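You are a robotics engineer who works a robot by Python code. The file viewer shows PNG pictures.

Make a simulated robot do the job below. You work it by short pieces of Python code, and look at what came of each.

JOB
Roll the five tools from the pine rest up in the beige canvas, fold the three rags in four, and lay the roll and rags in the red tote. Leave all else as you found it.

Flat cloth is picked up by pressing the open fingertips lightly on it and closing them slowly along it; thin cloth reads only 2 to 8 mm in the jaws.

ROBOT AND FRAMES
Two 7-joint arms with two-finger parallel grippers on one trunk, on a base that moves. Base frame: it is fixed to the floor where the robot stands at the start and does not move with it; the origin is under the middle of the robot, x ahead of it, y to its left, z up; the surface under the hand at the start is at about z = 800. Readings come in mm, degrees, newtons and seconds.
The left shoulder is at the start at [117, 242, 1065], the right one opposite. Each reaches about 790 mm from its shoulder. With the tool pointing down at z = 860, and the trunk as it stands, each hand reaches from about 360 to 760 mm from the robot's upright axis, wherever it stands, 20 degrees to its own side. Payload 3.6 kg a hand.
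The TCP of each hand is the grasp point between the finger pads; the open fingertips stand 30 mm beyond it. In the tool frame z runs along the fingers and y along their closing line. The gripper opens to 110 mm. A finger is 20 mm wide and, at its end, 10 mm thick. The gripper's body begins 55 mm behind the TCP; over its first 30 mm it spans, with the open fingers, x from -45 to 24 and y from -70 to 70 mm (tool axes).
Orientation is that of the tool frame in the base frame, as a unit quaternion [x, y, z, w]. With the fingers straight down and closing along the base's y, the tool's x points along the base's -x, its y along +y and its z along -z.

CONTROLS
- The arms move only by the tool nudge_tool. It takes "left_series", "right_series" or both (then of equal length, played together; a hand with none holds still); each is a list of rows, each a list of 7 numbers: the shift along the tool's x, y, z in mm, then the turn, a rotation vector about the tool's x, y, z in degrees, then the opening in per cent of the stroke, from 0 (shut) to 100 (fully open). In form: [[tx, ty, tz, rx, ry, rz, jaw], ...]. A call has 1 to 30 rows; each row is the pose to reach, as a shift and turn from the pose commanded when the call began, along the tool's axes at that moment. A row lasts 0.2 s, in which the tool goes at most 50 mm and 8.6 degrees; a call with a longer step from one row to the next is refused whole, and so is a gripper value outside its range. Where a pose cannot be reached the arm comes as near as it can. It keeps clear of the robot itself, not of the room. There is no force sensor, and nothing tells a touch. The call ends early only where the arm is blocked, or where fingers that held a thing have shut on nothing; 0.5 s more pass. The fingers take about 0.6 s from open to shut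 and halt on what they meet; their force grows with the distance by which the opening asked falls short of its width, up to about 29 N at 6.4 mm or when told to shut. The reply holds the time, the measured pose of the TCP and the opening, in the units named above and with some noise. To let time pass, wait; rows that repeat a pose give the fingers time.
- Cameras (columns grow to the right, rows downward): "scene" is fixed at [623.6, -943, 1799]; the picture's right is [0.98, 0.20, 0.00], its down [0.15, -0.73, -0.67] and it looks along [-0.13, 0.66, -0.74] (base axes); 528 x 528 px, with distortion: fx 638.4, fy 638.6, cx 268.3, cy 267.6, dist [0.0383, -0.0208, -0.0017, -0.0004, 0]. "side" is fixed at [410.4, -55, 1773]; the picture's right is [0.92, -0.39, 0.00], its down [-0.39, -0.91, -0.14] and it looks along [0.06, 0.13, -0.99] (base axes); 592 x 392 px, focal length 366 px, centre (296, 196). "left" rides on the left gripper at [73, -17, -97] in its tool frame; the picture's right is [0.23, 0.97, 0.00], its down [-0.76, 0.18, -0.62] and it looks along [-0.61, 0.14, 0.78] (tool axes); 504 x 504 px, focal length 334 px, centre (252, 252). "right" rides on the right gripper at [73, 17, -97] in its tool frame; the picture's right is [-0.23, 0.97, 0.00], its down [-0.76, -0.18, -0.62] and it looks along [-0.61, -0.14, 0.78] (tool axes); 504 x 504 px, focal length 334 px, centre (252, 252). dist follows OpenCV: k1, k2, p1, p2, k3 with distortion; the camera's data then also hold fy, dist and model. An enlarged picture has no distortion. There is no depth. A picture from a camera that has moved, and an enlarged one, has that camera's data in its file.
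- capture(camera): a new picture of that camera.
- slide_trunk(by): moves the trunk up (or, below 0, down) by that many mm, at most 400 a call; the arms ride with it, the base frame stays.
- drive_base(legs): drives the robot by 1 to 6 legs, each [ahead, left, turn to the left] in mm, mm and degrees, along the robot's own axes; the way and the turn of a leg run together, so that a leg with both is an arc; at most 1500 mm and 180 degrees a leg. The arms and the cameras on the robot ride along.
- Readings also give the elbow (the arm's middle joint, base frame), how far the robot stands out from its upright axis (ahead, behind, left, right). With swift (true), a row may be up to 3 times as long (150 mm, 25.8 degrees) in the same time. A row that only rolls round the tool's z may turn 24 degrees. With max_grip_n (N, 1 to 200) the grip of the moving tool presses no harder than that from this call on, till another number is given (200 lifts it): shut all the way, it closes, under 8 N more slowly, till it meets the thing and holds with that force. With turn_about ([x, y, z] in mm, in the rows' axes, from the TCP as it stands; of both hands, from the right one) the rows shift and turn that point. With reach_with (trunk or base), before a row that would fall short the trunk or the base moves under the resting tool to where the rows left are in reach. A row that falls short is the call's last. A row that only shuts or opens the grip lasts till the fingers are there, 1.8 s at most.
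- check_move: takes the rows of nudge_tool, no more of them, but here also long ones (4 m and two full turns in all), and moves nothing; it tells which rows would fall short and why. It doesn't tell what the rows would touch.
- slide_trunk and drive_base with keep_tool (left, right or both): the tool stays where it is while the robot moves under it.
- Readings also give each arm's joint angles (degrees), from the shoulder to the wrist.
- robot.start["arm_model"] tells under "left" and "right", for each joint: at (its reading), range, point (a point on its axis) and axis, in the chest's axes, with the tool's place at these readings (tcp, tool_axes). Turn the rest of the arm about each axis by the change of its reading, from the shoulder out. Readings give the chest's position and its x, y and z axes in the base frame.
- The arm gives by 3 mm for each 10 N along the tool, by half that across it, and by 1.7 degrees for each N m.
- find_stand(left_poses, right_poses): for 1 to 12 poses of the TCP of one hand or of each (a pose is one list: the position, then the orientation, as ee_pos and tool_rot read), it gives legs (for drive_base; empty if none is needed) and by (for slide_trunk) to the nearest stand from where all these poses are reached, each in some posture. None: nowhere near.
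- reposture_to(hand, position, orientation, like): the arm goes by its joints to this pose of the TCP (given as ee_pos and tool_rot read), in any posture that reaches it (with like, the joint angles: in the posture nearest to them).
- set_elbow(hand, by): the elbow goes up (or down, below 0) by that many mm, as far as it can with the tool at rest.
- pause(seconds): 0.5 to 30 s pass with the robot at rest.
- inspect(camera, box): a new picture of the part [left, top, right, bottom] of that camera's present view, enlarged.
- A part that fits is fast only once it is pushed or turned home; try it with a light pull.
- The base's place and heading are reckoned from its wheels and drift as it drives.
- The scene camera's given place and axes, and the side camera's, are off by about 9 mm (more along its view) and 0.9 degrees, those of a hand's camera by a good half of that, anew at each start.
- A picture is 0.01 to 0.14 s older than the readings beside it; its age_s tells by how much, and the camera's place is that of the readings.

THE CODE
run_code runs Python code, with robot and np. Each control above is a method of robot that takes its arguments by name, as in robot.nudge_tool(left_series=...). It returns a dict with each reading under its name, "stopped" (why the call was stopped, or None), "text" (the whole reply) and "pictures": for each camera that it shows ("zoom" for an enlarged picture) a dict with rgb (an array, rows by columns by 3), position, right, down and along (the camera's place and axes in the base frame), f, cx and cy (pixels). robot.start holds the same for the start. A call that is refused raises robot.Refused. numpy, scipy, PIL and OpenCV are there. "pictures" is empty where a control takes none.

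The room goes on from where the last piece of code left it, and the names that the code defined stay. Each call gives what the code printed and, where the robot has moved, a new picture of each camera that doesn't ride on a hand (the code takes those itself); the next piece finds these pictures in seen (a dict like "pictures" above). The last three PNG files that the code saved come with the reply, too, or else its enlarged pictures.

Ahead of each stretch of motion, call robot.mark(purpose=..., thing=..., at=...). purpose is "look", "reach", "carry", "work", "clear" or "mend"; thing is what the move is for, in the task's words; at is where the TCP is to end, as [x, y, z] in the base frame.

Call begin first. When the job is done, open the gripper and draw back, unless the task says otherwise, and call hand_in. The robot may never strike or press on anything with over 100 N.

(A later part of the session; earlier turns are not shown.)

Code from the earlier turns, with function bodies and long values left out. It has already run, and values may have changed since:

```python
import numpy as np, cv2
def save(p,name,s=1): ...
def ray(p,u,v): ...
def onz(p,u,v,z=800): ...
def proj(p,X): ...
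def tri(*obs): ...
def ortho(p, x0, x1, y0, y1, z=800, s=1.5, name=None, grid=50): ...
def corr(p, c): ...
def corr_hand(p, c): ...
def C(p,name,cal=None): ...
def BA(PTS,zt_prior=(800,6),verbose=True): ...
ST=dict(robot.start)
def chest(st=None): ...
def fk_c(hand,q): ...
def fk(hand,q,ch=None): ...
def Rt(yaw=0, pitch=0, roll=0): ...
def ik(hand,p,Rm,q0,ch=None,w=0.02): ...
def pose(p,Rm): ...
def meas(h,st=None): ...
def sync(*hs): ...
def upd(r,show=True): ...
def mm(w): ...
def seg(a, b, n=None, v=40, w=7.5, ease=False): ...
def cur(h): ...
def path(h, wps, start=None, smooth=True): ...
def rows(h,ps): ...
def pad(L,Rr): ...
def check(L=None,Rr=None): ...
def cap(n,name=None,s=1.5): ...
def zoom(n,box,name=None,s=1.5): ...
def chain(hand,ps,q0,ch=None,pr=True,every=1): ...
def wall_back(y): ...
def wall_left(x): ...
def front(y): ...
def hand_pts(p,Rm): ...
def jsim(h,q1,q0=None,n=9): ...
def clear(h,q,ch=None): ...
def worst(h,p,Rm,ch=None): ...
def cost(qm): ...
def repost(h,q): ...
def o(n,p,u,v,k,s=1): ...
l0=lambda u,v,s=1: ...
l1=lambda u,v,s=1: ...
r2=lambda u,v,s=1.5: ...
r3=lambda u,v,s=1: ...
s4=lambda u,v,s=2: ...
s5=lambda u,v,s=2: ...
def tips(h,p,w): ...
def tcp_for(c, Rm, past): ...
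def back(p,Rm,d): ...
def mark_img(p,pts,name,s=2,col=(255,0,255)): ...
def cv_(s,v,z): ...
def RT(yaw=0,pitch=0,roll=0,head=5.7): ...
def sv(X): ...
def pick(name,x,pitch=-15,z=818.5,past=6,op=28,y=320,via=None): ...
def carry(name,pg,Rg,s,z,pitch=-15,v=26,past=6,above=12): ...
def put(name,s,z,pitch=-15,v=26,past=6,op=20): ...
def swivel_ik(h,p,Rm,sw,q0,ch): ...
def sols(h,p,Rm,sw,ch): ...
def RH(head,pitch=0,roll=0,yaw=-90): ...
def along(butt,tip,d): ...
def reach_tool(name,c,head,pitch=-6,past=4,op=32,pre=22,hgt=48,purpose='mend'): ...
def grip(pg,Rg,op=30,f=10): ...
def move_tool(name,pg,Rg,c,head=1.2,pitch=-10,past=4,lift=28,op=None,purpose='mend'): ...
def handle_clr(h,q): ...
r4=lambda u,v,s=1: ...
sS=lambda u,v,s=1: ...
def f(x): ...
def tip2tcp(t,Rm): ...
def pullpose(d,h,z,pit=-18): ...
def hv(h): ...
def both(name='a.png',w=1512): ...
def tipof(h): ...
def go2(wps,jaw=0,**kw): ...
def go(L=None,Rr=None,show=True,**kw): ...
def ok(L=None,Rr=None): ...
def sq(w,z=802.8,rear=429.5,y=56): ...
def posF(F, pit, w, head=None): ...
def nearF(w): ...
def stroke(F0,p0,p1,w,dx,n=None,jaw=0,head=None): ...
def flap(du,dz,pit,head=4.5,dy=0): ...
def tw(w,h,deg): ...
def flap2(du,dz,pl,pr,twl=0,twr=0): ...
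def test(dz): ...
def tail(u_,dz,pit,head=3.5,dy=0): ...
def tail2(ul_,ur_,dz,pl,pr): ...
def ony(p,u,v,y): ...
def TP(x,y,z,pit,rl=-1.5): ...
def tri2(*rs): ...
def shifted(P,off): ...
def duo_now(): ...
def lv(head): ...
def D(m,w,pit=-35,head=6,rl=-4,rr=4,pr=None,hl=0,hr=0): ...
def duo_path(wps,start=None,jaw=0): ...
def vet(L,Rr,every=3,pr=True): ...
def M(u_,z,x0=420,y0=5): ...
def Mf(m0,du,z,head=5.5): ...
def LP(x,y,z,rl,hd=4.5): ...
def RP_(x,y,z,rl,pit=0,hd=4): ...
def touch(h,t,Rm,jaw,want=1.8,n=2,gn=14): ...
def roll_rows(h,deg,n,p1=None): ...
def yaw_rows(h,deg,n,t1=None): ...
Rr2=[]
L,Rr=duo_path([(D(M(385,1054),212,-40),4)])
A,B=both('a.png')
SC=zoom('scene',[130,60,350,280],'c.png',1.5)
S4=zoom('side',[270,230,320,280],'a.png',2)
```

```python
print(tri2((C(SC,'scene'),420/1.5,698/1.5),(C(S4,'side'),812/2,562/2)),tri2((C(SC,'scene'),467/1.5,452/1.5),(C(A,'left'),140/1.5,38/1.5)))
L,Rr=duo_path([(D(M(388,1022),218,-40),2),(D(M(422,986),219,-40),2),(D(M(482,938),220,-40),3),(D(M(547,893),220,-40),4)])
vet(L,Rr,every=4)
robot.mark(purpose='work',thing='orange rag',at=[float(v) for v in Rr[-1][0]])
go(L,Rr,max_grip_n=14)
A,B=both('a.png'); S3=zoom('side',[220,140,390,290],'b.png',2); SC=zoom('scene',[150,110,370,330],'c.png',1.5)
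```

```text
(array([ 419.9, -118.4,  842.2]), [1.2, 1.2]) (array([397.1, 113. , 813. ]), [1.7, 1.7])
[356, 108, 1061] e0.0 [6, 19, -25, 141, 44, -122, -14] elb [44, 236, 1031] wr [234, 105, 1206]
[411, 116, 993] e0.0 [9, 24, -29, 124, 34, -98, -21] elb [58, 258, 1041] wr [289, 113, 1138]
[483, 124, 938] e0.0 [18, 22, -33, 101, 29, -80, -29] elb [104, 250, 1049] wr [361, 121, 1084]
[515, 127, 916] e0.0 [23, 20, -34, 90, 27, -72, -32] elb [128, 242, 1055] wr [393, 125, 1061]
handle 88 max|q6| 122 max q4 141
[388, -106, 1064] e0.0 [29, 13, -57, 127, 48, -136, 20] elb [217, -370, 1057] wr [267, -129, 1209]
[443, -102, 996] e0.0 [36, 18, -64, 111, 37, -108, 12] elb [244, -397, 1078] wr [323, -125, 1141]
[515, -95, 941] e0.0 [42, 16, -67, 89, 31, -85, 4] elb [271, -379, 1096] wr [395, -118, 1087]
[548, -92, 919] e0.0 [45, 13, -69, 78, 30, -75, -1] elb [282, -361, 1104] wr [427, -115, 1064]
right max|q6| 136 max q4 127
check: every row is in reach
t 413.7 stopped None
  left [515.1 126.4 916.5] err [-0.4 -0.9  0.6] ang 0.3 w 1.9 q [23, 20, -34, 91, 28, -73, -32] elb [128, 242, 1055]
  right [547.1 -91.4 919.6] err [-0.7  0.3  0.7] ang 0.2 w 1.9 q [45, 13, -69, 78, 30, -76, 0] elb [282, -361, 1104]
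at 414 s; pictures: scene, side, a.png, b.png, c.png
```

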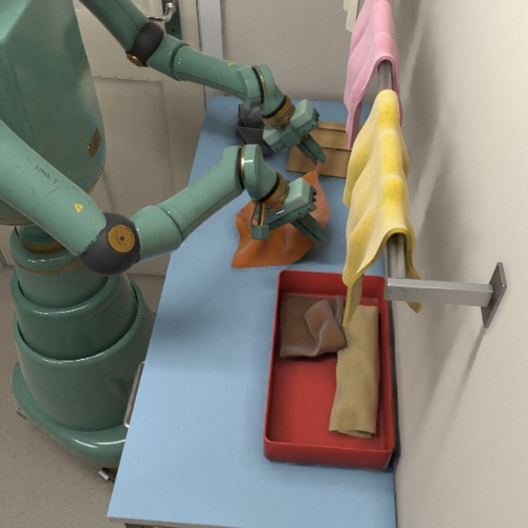

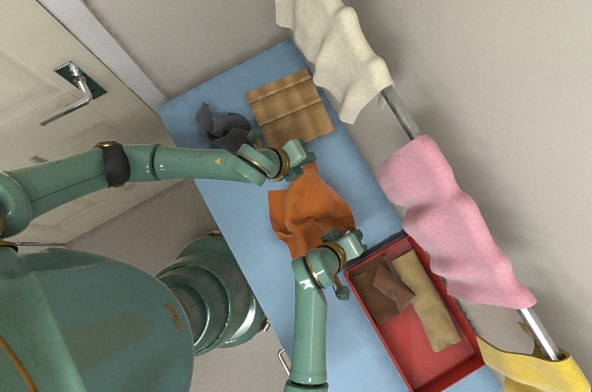

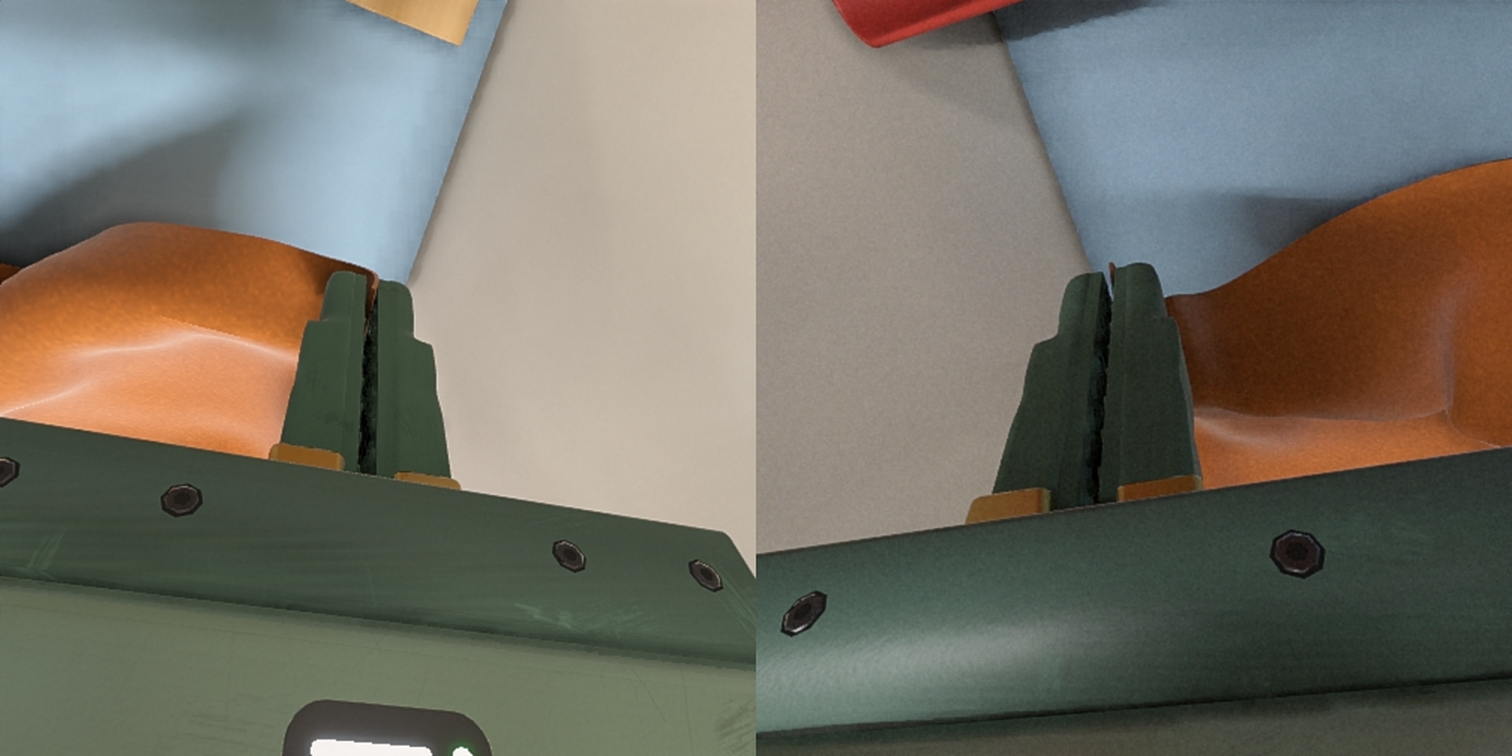

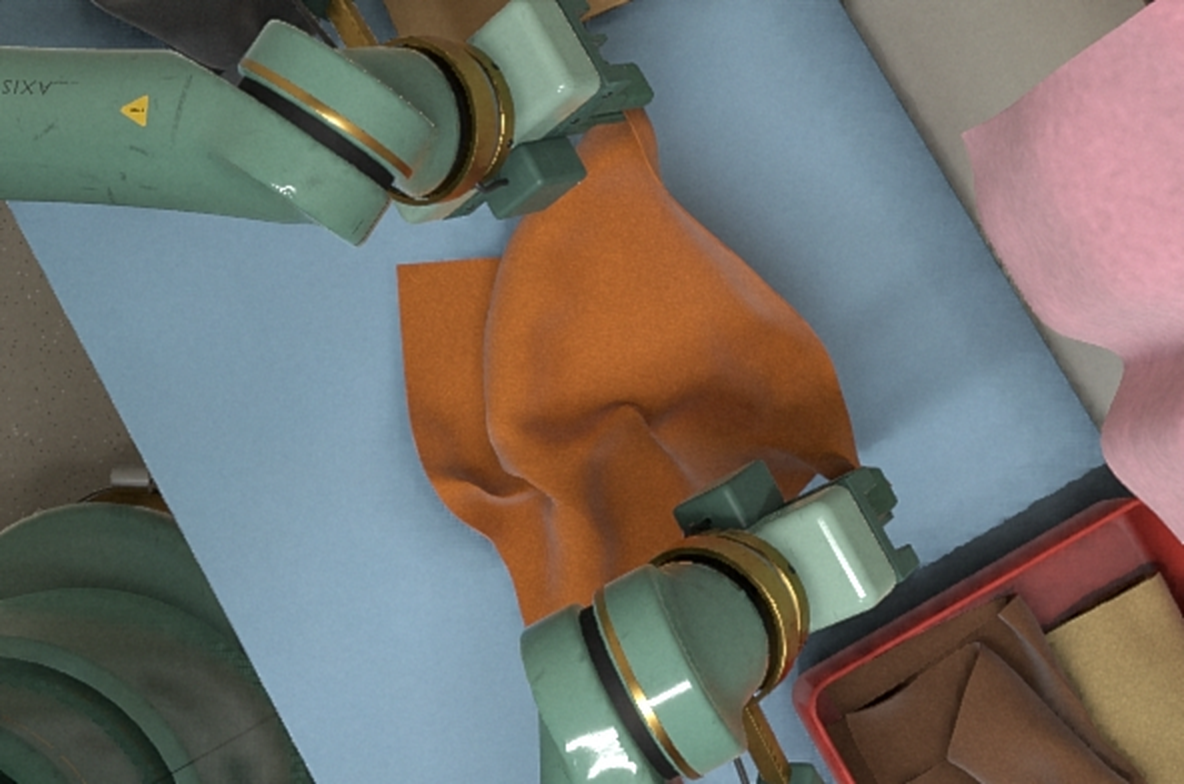

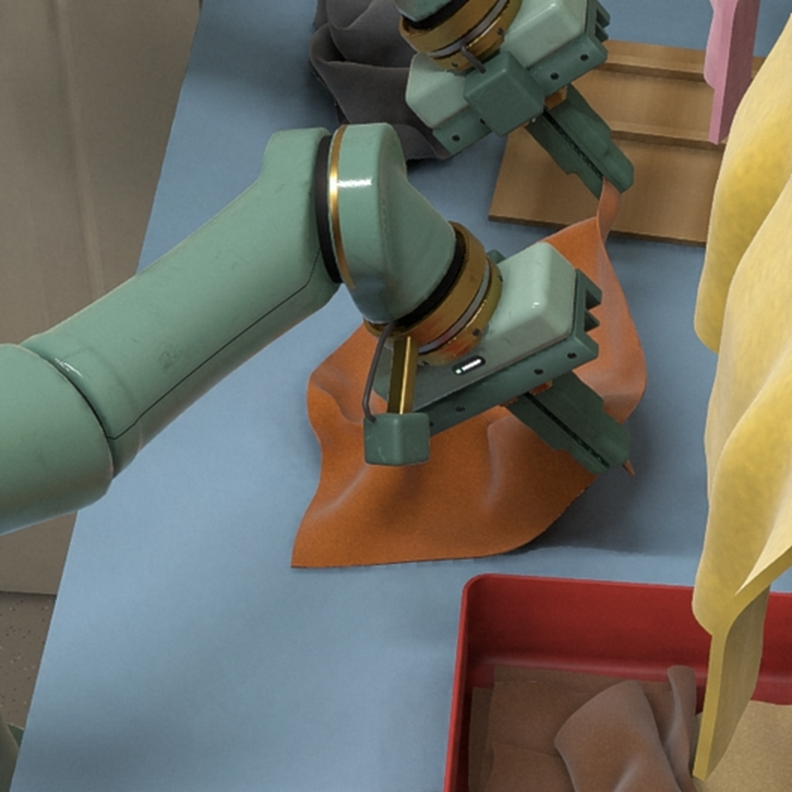

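```python
hl=onz(C(S3,'side'),398/2,265/2,801); hr=onz(C(SC,'scene'),291/1.5,567/1.5,801); print(hl,hr,np.linalg.norm(hl-hr))
print(onz(C(S3,'side'),440/2,500/2,803),onz(C(S3,'side'),500/2,555/2,803))
L,Rr=duo_path([(D(M(590,880),222,-40),2),(D(M(632,866),222,-40),3)])
vet(L,Rr,every=4)
print(L[-1][0]+30*L[-1][1].apply([0,0,1]),Rr[-1][0]+30*Rr[-1][1].apply([0,0,1]))
```

```text
[397.7 107.9 801. ] [ 385.8 -124.9  801. ] 233.1298940736518
[371.3 -13.1 803. ] [388.7 -50.8 803. ]
[537, 130, 909] e0.0 [27, 18, -35, 84, 27, -69, -34] elb [146, 236, 1060] wr [414, 127, 1055]
[600, 137, 889] e0.0 [38, 13, -38, 60, 27, -55, -42] elb [203, 210, 1088] wr [477, 135, 1034]
handle 123 max|q6| 69 max q4 84
[569, -90, 912] e0.0 [47, 11, -69, 71, 30, -70, -3] elb [290, -349, 1112] wr [449, -113, 1058]
[632, -84, 892] e0.0 [55, -1, -71, 40, 31, -50, -16] elb [310, -285, 1143] wr [512, -107, 1037]
right max|q6| 70 max q4 71
check: every row is in reach
[619.2 137.6 866. ] [651.4 -80.2 869. ]
at 414 s; pictures: scene, side
```

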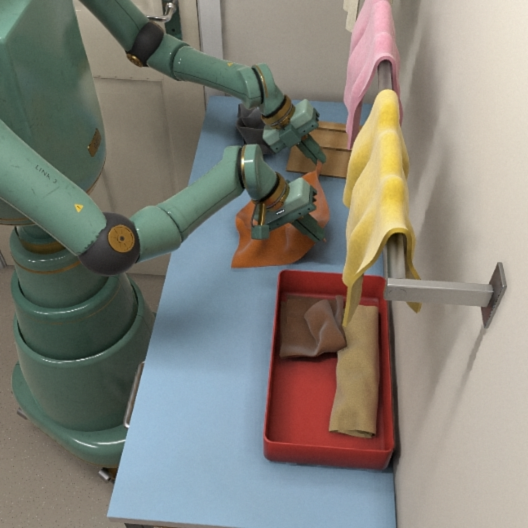

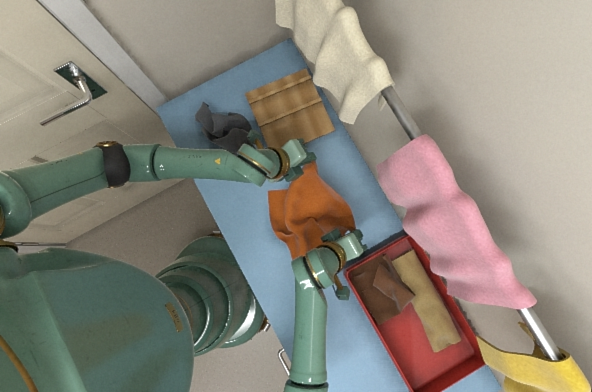

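```python
L,Rr=duo_path([(D(M(590,880)+[0,2,0],222,-40),2),(D(M(636,864)+[0,4,0],222,-40,head=4),3)])
ok(L,Rr)
robot.mark(purpose='work',thing='orange rag',at=[float(v) for v in Rr[-1][0]])
go(L,Rr,max_grip_n=14)
A,B=both('a.png'); S3=zoom('side',[230,130,410,290],'b.png',2); SC=zoom('scene',[170,110,390,330],'c.png',1.5)
```

```text
check: every row is in reach
t 415.6 stopped None
  left [607.2 141.2 887.7] err [-0.5 -1.4  0.8] ang 0.4 w 1.9 q [40, 13, -39, 56, 31, -52, -47] elb [211, 212, 1096]
  right [631.8 -78.6 890.5] err [-0.6  0.5  0.6] ang 0.3 w 1.9 q [55, -3, -70, 37, 30, -50, -15] elb [307, -272, 1145]
at 416 s; pictures: scene, side, a.png, b.png, c.png
```

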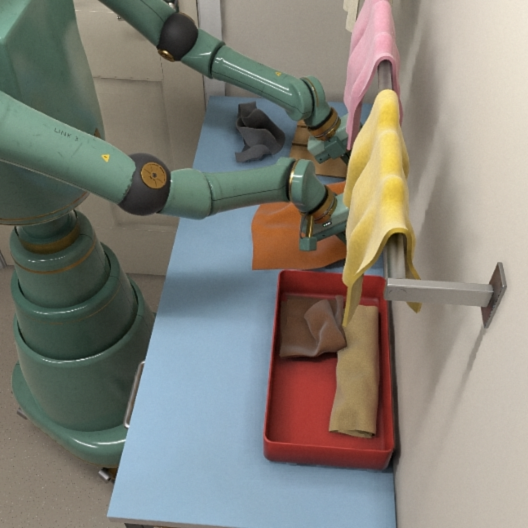

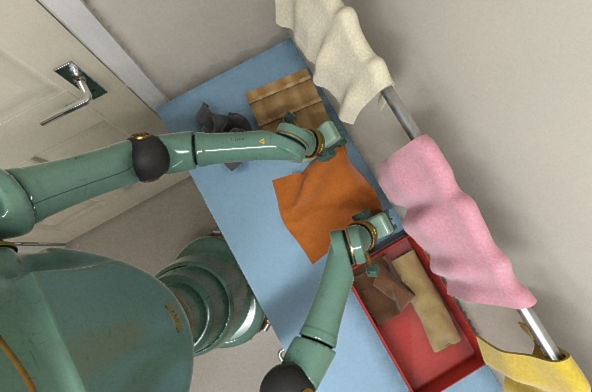

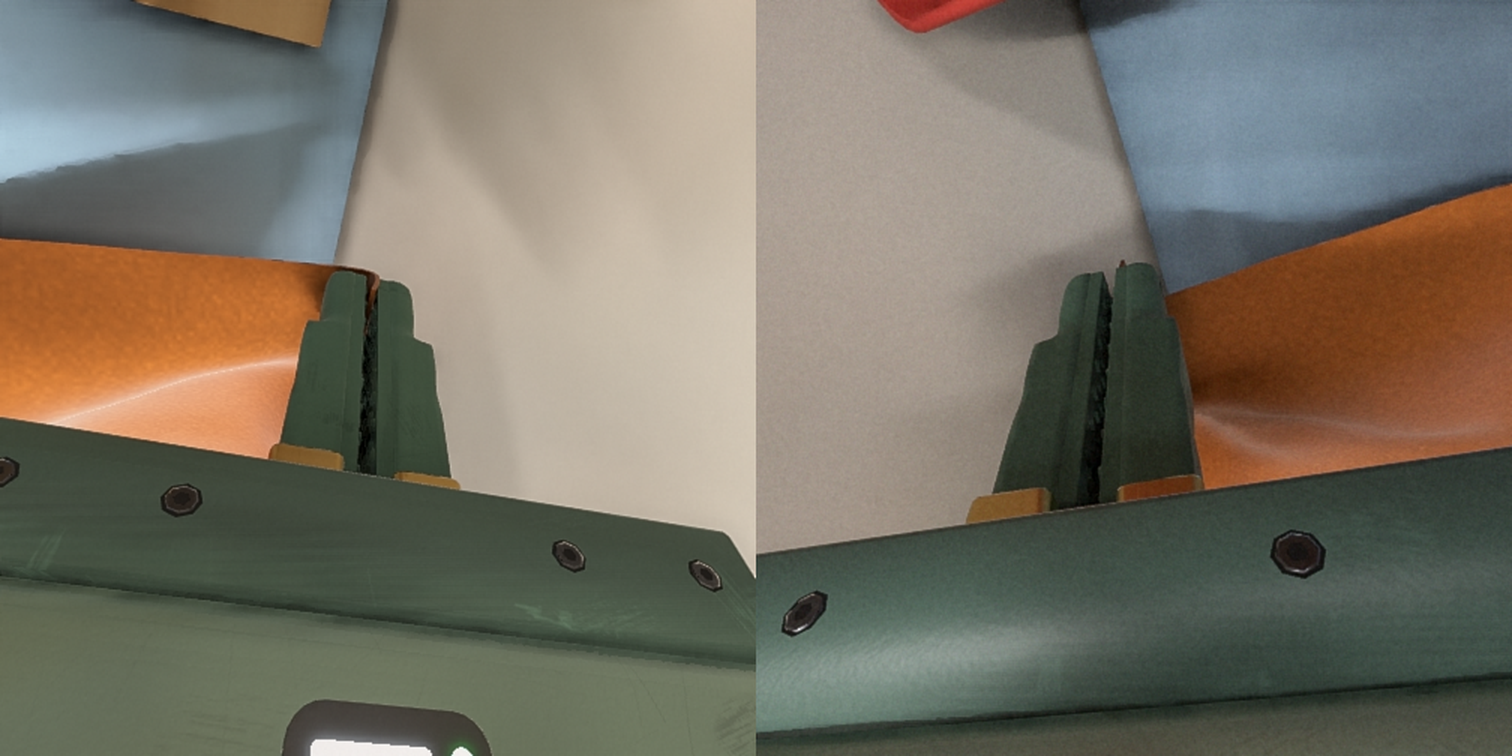

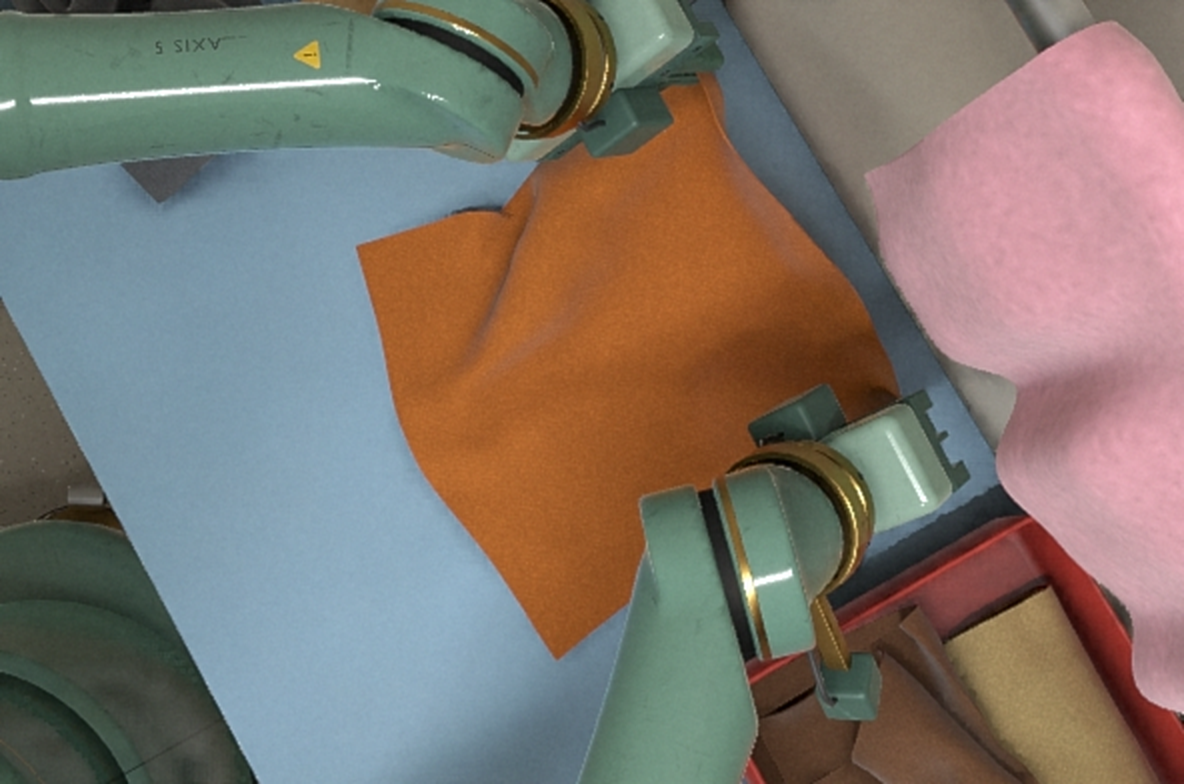

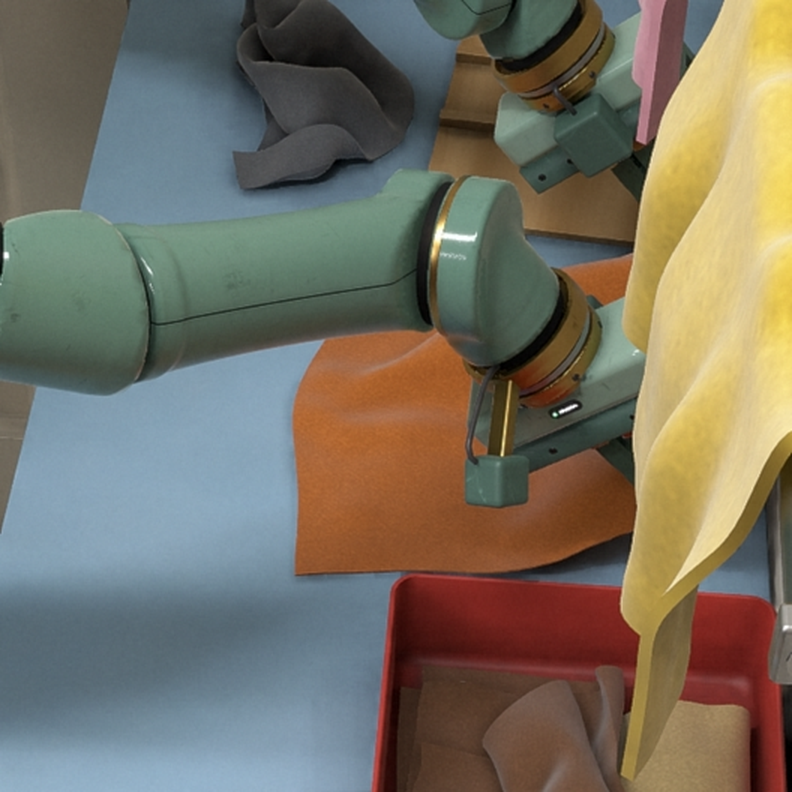

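```python
hl=onz(C(S3,'side'),357/2,246/2,801); hr=onz(C(S3,'side'),558/2,660/2,801); hr2=onz(C(SC,'scene'),295/1.5,574/1.5,801); hm=onz(C(S3,'side'),412/2,452/2,801)
print(hl,hr,hr2,hm,np.linalg.norm(hl-hr))
v=hl-hr; hd=np.degrees(np.arctan2(-v[0],v[1])); print(hd)
for uv in[(450,215),(505,208),(540,165),(628,603)]: print(onz(C(S3,'side'),uv[0]/2,uv[1]/2,803))
```

```text
[419.3 130.4 801. ] [ 432.5 -122.1  801. ] [ 429.2 -121.8  801. ] [403.2  12.5 801. ] 252.79049656959933
3.005536406629111
[473.8 126.  803. ]
[503.6 117.7 803. ]
[531.2 132.6 803. ]
[ 479.5 -108.8  803. ]
at 416 s; pictures: none, as the robot has not moved
```

```python
m0=np.array([447,3.5])
L,Rr=duo_path([(D(Mf(m0,150,888,4),226,-42,4),2),(D(Mf(m0,100,897,4),229,-45,4),2),(D(Mf(m0,52,878,4),231,-45,4),3),(D(Mf(m0,17,845,4),231,-45,4),3),(D(Mf(m0,2,820,4),231,-45,4),2)])
vet(L,Rr,every=4)
robot.mark(purpose='work',thing='orange rag',at=[float(v) for v in Rr[-1][0]])
go(L,Rr,max_grip_n=14)
A,B=both('a.png'); S3=zoom('side',[230,140,390,290],'b.png',2); SC=zoom('scene',[170,130,370,330],'c.png',1.5)
```

```text
[588, 135, 899] e0.0 [36, 15, -38, 67, 28, -57, -42] elb [189, 221, 1082] wr [463, 136, 1042]
[502, 124, 912] e0.0 [19, 21, -35, 94, 20, -65, -32] elb [105, 248, 1048] wr [367, 124, 1046]
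[446, 121, 877] e0.0 [9, 24, -35, 99, 13, -61, -29] elb [56, 254, 1039] wr [312, 121, 1011]
[420, 119, 841] e0.0 [5, 24, -36, 96, 5, -54, -27] elb [34, 251, 1035] wr [285, 119, 975]
handle 91 max|q6| 65 max q4 99
[613, -89, 902] e0.0 [51, 4, -69, 53, 28, -59, -8] elb [302, -312, 1127] wr [489, -107, 1045]
[527, -105, 915] e0.0 [39, 15, -68, 84, 20, -78, 6] elb [259, -378, 1086] wr [393, -124, 1049]
[472, -110, 880] e0.0 [32, 17, -71, 89, 13, -79, 11] elb [227, -391, 1065] wr [338, -128, 1014]
[445, -112, 844] e0.0 [29, 17, -73, 86, 6, -76, 15] elb [210, -390, 1055] wr [312, -130, 978]
right max|q6| 80 max q4 89
check: every row is in reach
t 418.4 stopped None
  left [418.9 118.4 842.2] err [-0.8 -0.5  1. ] ang 0.6 w 1.9 q [5, 24, -37, 96, 6, -55, -26] elb [36, 255, 1036]
  right [ 443.4 -111.8  844.7] err [-1.6 -0.3  0.5] ang 0.3 w 1.9 q [30, 18, -76, 87, 7, -77, 17] elb [215, -393, 1058]
at 418 s; pictures: scene, side, a.png, b.png, c.png
```

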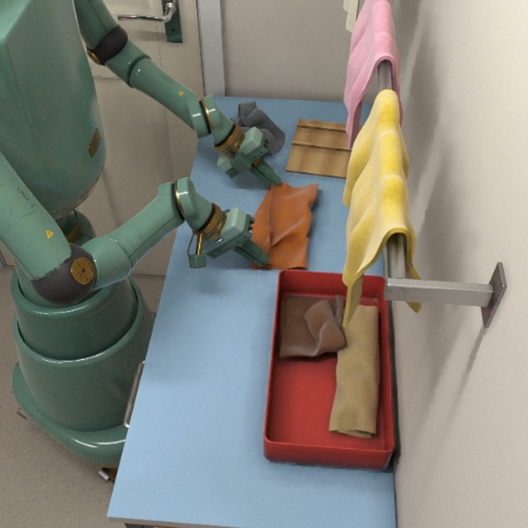

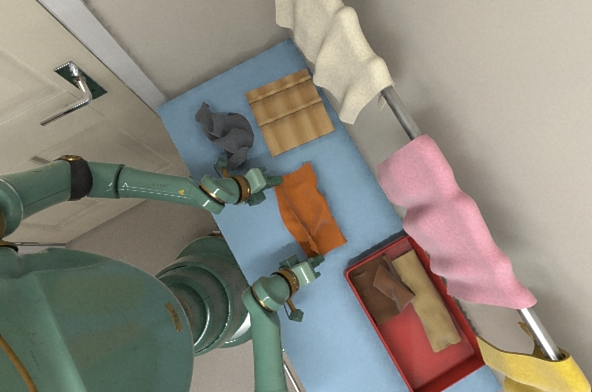

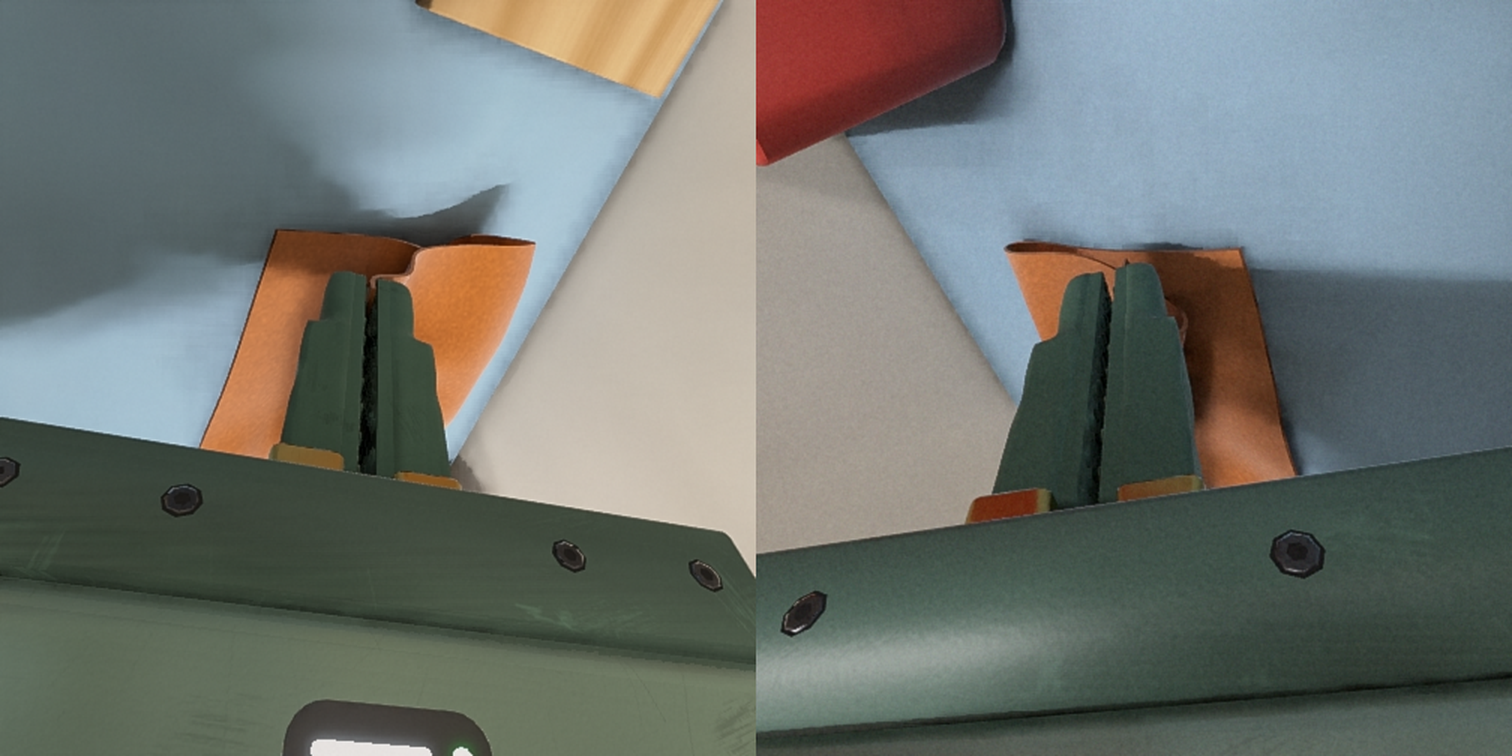

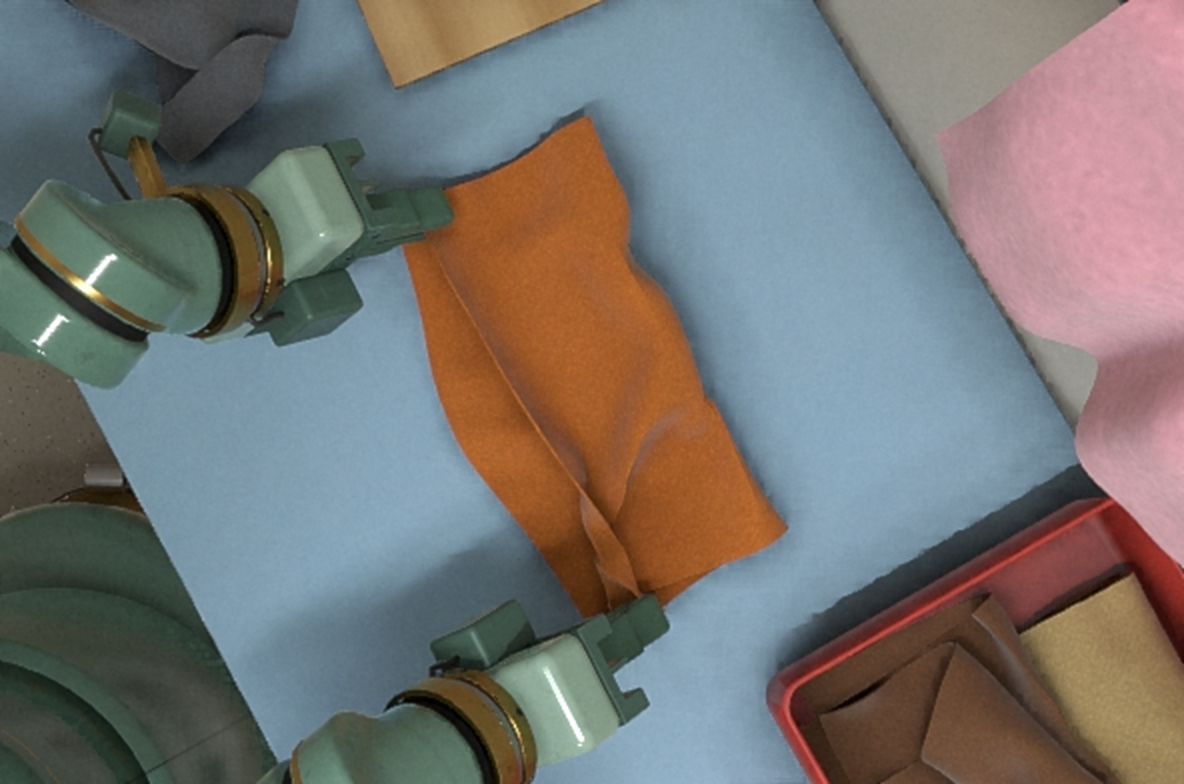

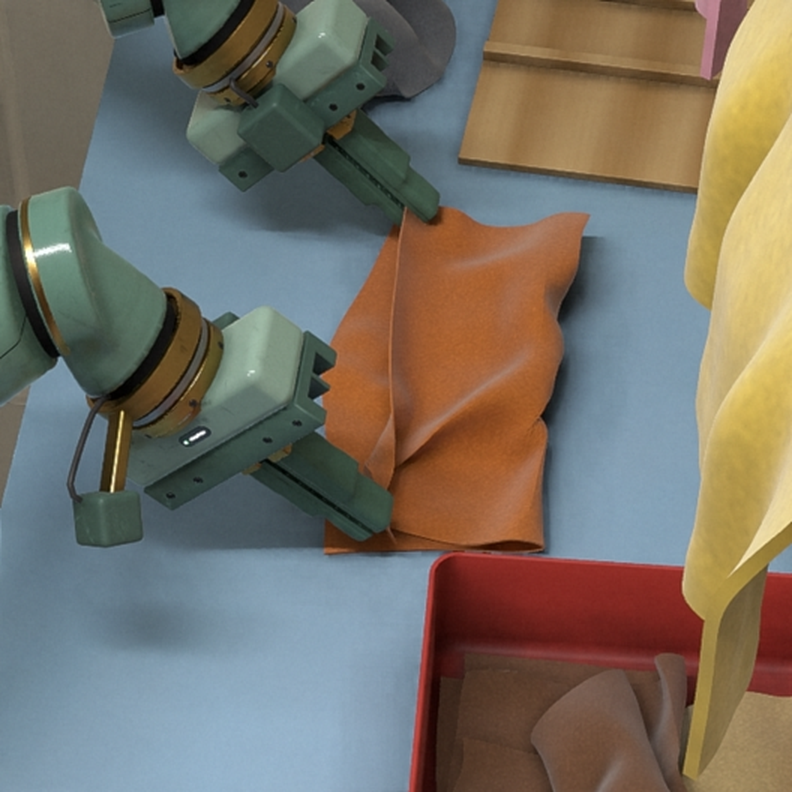

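```python
for uv in[(430,240),(500,370),(575,480),(583,500),(605,590),(640,595)]: print(onz(C(S3,'side'),uv[0]/2,uv[1]/2,825))
L,Rr=duo_path([(D(Mf(m0,-8,812,4),231,-45,4),2),(D(Mf(m0,-8,812,4),231,-45,4),2,13),(D(Mf(m0,-40,816,4),231,-45,4),3,13),(D(Mf(m0,-62,850,4),235,-42,4),2,16)])
ok(L,Rr)
robot.mark(purpose='clear',thing='orange rag',at=[float(v) for v in Rr[-1][0]])
go(L,Rr,max_grip_n=14)
A,B=both('a.png'); S3=zoom('side',[230,140,390,290],'b.png',2); SC=zoom('scene',[170,130,370,330],'c.png',1.5)
```

```text
[430.2 104.2 825. ]
[437.2  29.1 825. ]
[450.3 -36.4 825. ]
[450.  -47.2 825. ]
[442.6 -92.3 825. ]
[ 457.6 -101.3  825. ]
check: every row is in reach
t 420.7 stopped None
  left [355.3 116.4 873.4] err [-1.5 -0.1  1.2] ang 0.6 w 16.0 q [-5, 29, -34, 113, 10, -65, -24] elb [-15, 273, 1044]
  right [ 381.  -118.6  875.8] err [-1.4 -0.6  0.6] ang 0.1 w 15.7 q [24, 21, -74, 104, 12, -91, 18] elb [184, -417, 1048]
at 421 s; pictures: scene, side, a.png, b.png, c.png
```

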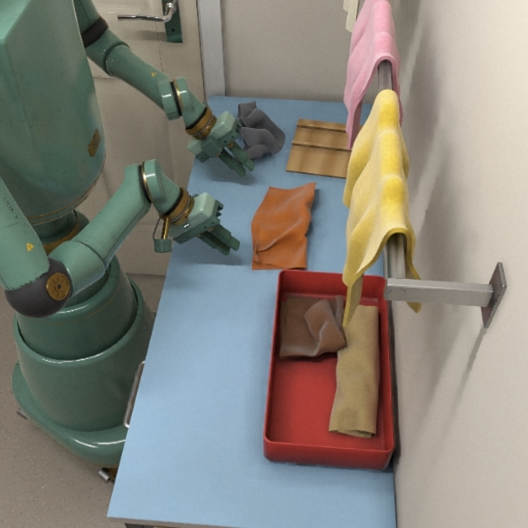

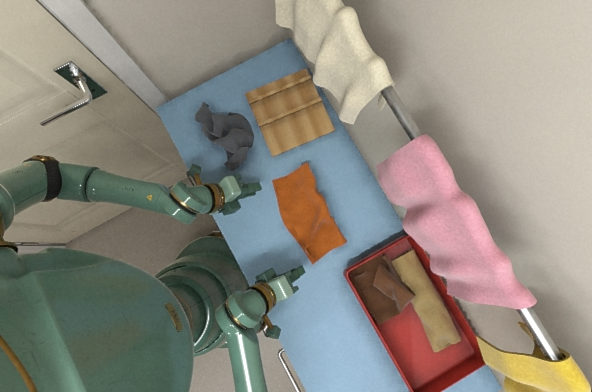

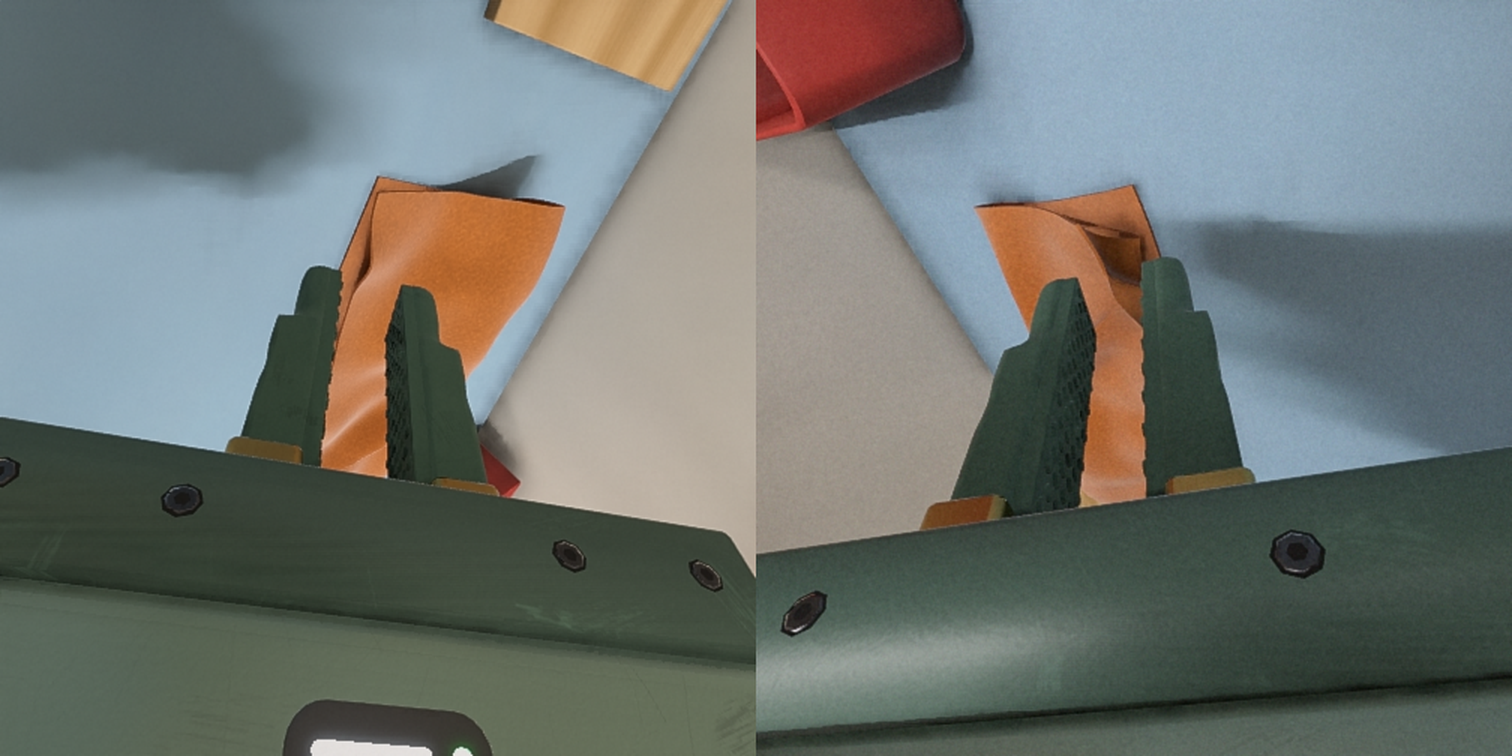

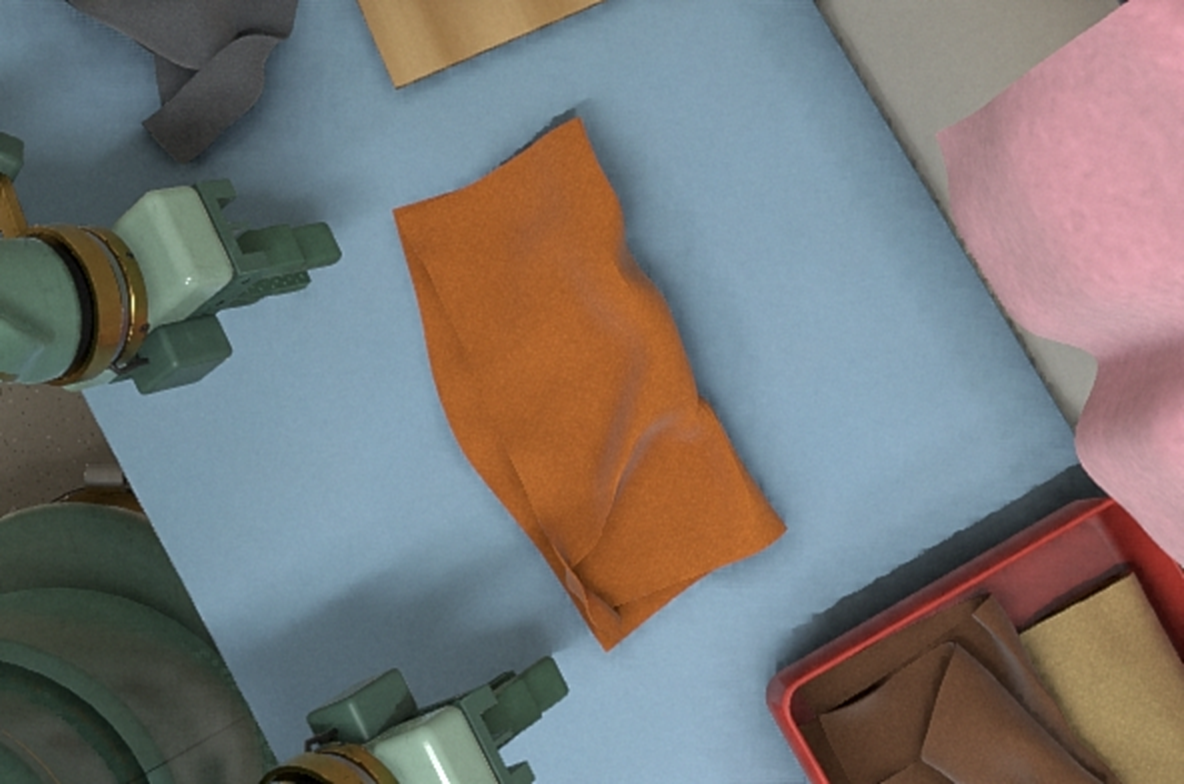

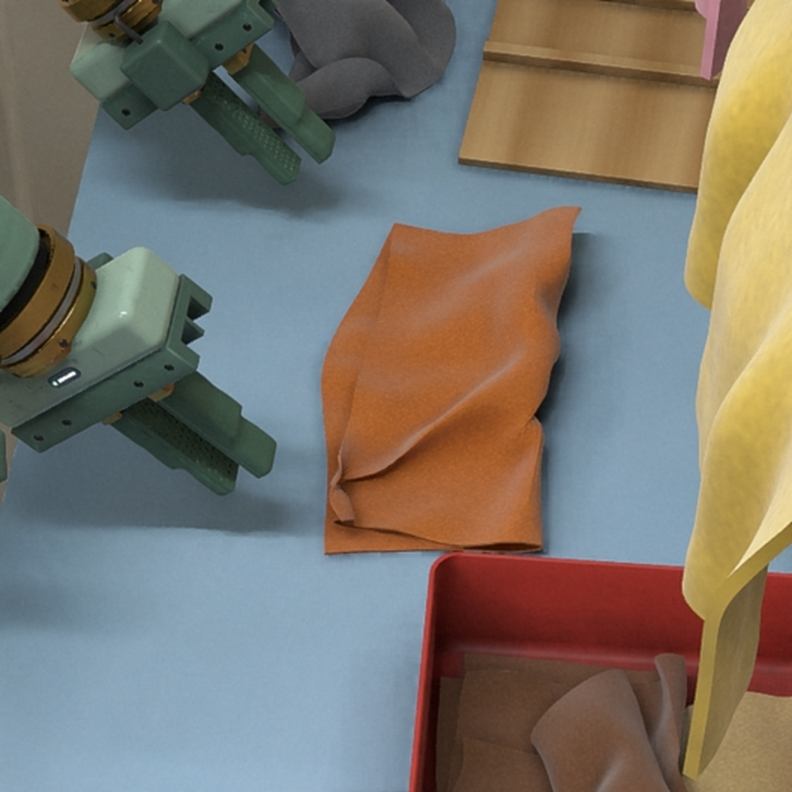

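```python
SC2=zoom('scene',[240,225,310,285],'a.png',1.8); BZ=zoom('right',[130,100,300,270],'b.png',1.8)
o=ortho(C(S3,'side'),370,590,-170,170,z=806,s=3,grid=20,name='c.png')
```

```text
at 421 s; pictures: a.png, b.png, c.png
```

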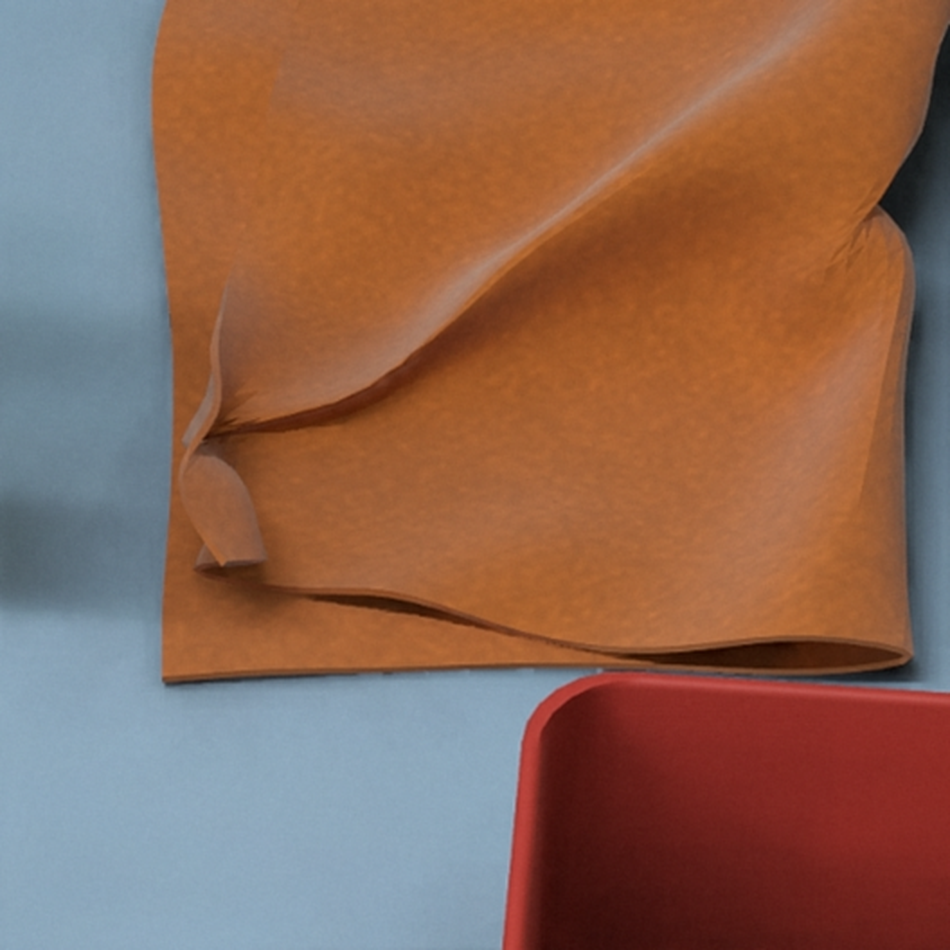

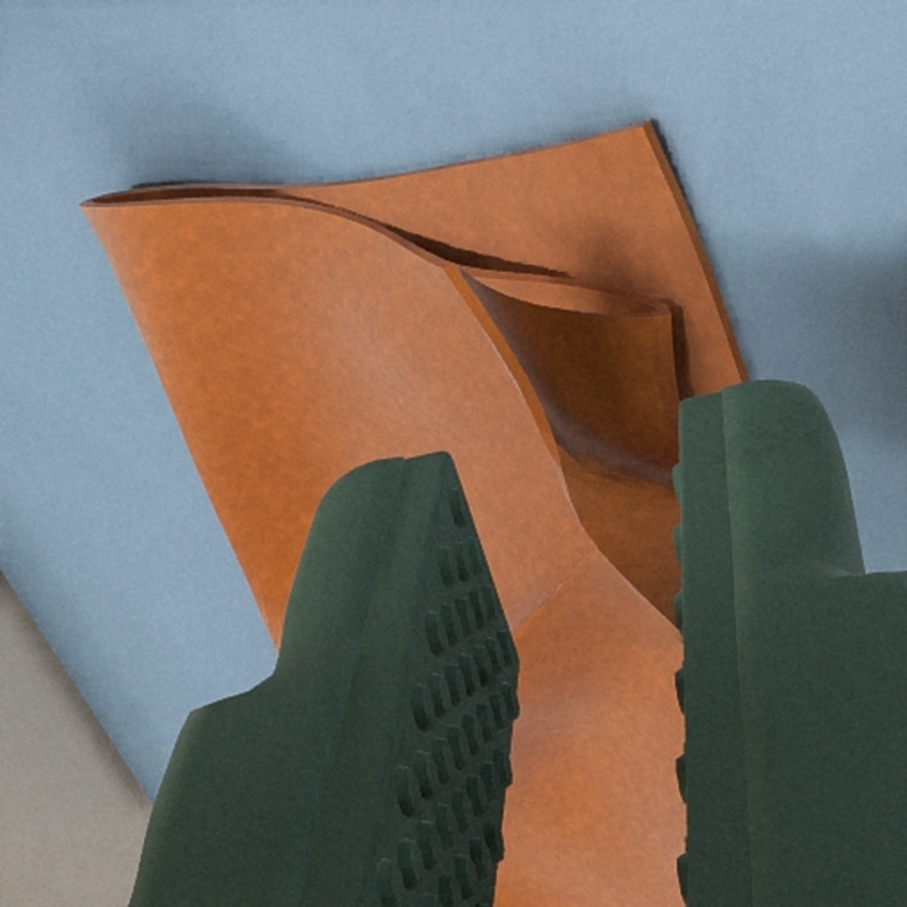

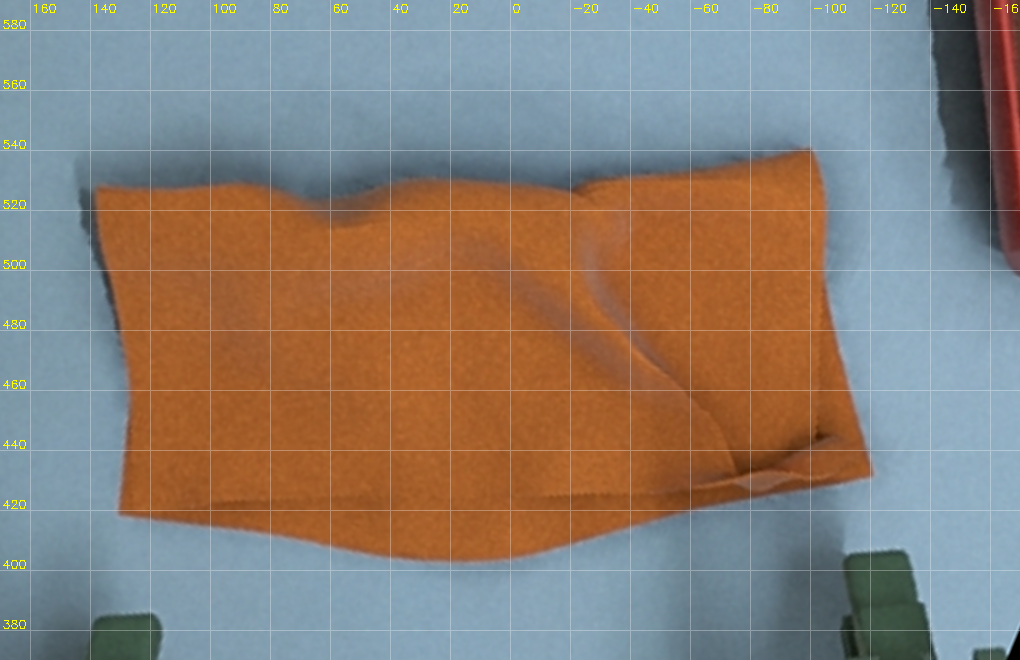

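```python
import linecache
s2=zoom('side',[330,220,500,392]);S2=C(s2,'side')
i1=ortho(S2,480,740,-540,-130,z=808,s=2.6,grid=20,name='a.png')
s=zoom('scene',[250,250,420,480]);SS=C(s,'scene')
i2=ortho(SS,480,740,-540,-130,z=808,s=2.6,grid=20,name='b.png')
Rr=path('right',[(*RP_(440,-105,885,4,-20,4+45),30,7),(*RP_(490,-89,850,2.5),40,7)])
print(np.degrees((RH(49,-20,4,0)*RH(4,-20,4,45).inv()).magnitude()))
Rr=path('right',[(tip2tcp([440,-105,885],RH(4,-20,4,45)),RH(4,-20,4,45),30,7),(*RP_(490,-89,850,2.5),40,7)])
vet(None,Rr,every=4)
q0=chain('right',Rr,ST['right_joint angles'],pr=False)[-1]
chain('right',[RP_(490,-89,802,2.5),RP_(490,-70,950,2.5,-5),RP_(560,-90,1075,0,-20),RP_(580,-300,1075,0,-20),RP_(592,-470,1040,0,-15),RP_(588,-420,980,0,-10),RP_(582,-345,910,0,0),RP_(588,-400,880,0,0),RP_(590,-440,815,0,0)],q0)
```

```text
15.527958817084949
[389, -117, 881] e0.0 [23, 19, -69, 103, 17, -93, 20] elb [184, -407, 1045] wr [270, -132, 1028]
[416, -111, 902] e0.0 [22, 11, -52, 100, 34, -104, 31] elb [182, -367, 1038] wr [333, -122, 1073]
[447, -103, 904] e0.0 [25, 1, -39, 88, 43, -112, 46] elb [196, -312, 1045] wr [400, -112, 1088]
[481, -93, 885] e0.0 [34, -9, -28, 64, 44, -112, 62] elb [234, -263, 1076] wr [473, -99, 1074]
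[490, -90, 880] e0.0 [37, -10, -26, 57, 44, -110, 65] elb [247, -254, 1089] wr [491, -98, 1070]
right max|q6| 114 max q4 103
check: every row is in reach
[490, -90, 832] e0.0 [40, -10, -30, 43, 41, -95, 58] elb [256, -250, 1098] wr [491, -98, 1022]
[487, -71, 980] e0.0 [34, -20, -15, 75, 41, -133, 72] elb [224, -209, 1093] wr [472, -81, 1169]
[550, -91, 1103] e0.0 [45, -20, -14, 82, 39, -139, 71] elb [264, -205, 1130] wr [485, -95, 1282]
[570, -301, 1103] e0.0 [42, -5, 7, 96, 54, -151, 56] elb [277, -293, 1104] wr [505, -305, 1282]
[584, -471, 1069] e0.0 [44, 15, 16, 80, 59, -140, 37] elb [288, -405, 1119] wr [535, -474, 1253]
[583, -420, 1010] e0.0 [41, 12, 10, 75, 54, -132, 38] elb [278, -386, 1104] wr [550, -423, 1197]
[582, -345, 940] e0.0 [45, 6, 1, 57, 46, -122, 40] elb [293, -352, 1115] wr [582, -345, 1130]
[588, -400, 910] e0.0 [47, 12, -1, 46, 45, -110, 29] elb [300, -384, 1128] wr [588, -400, 1100]
[590, -440, 845] e6.5 [58, 15, -7, 11, 38, -78, 9] elb [332, -392, 1176] wr [582, -438, 1037]
at 421 s; pictures: scene, side, a.png, b.png
```

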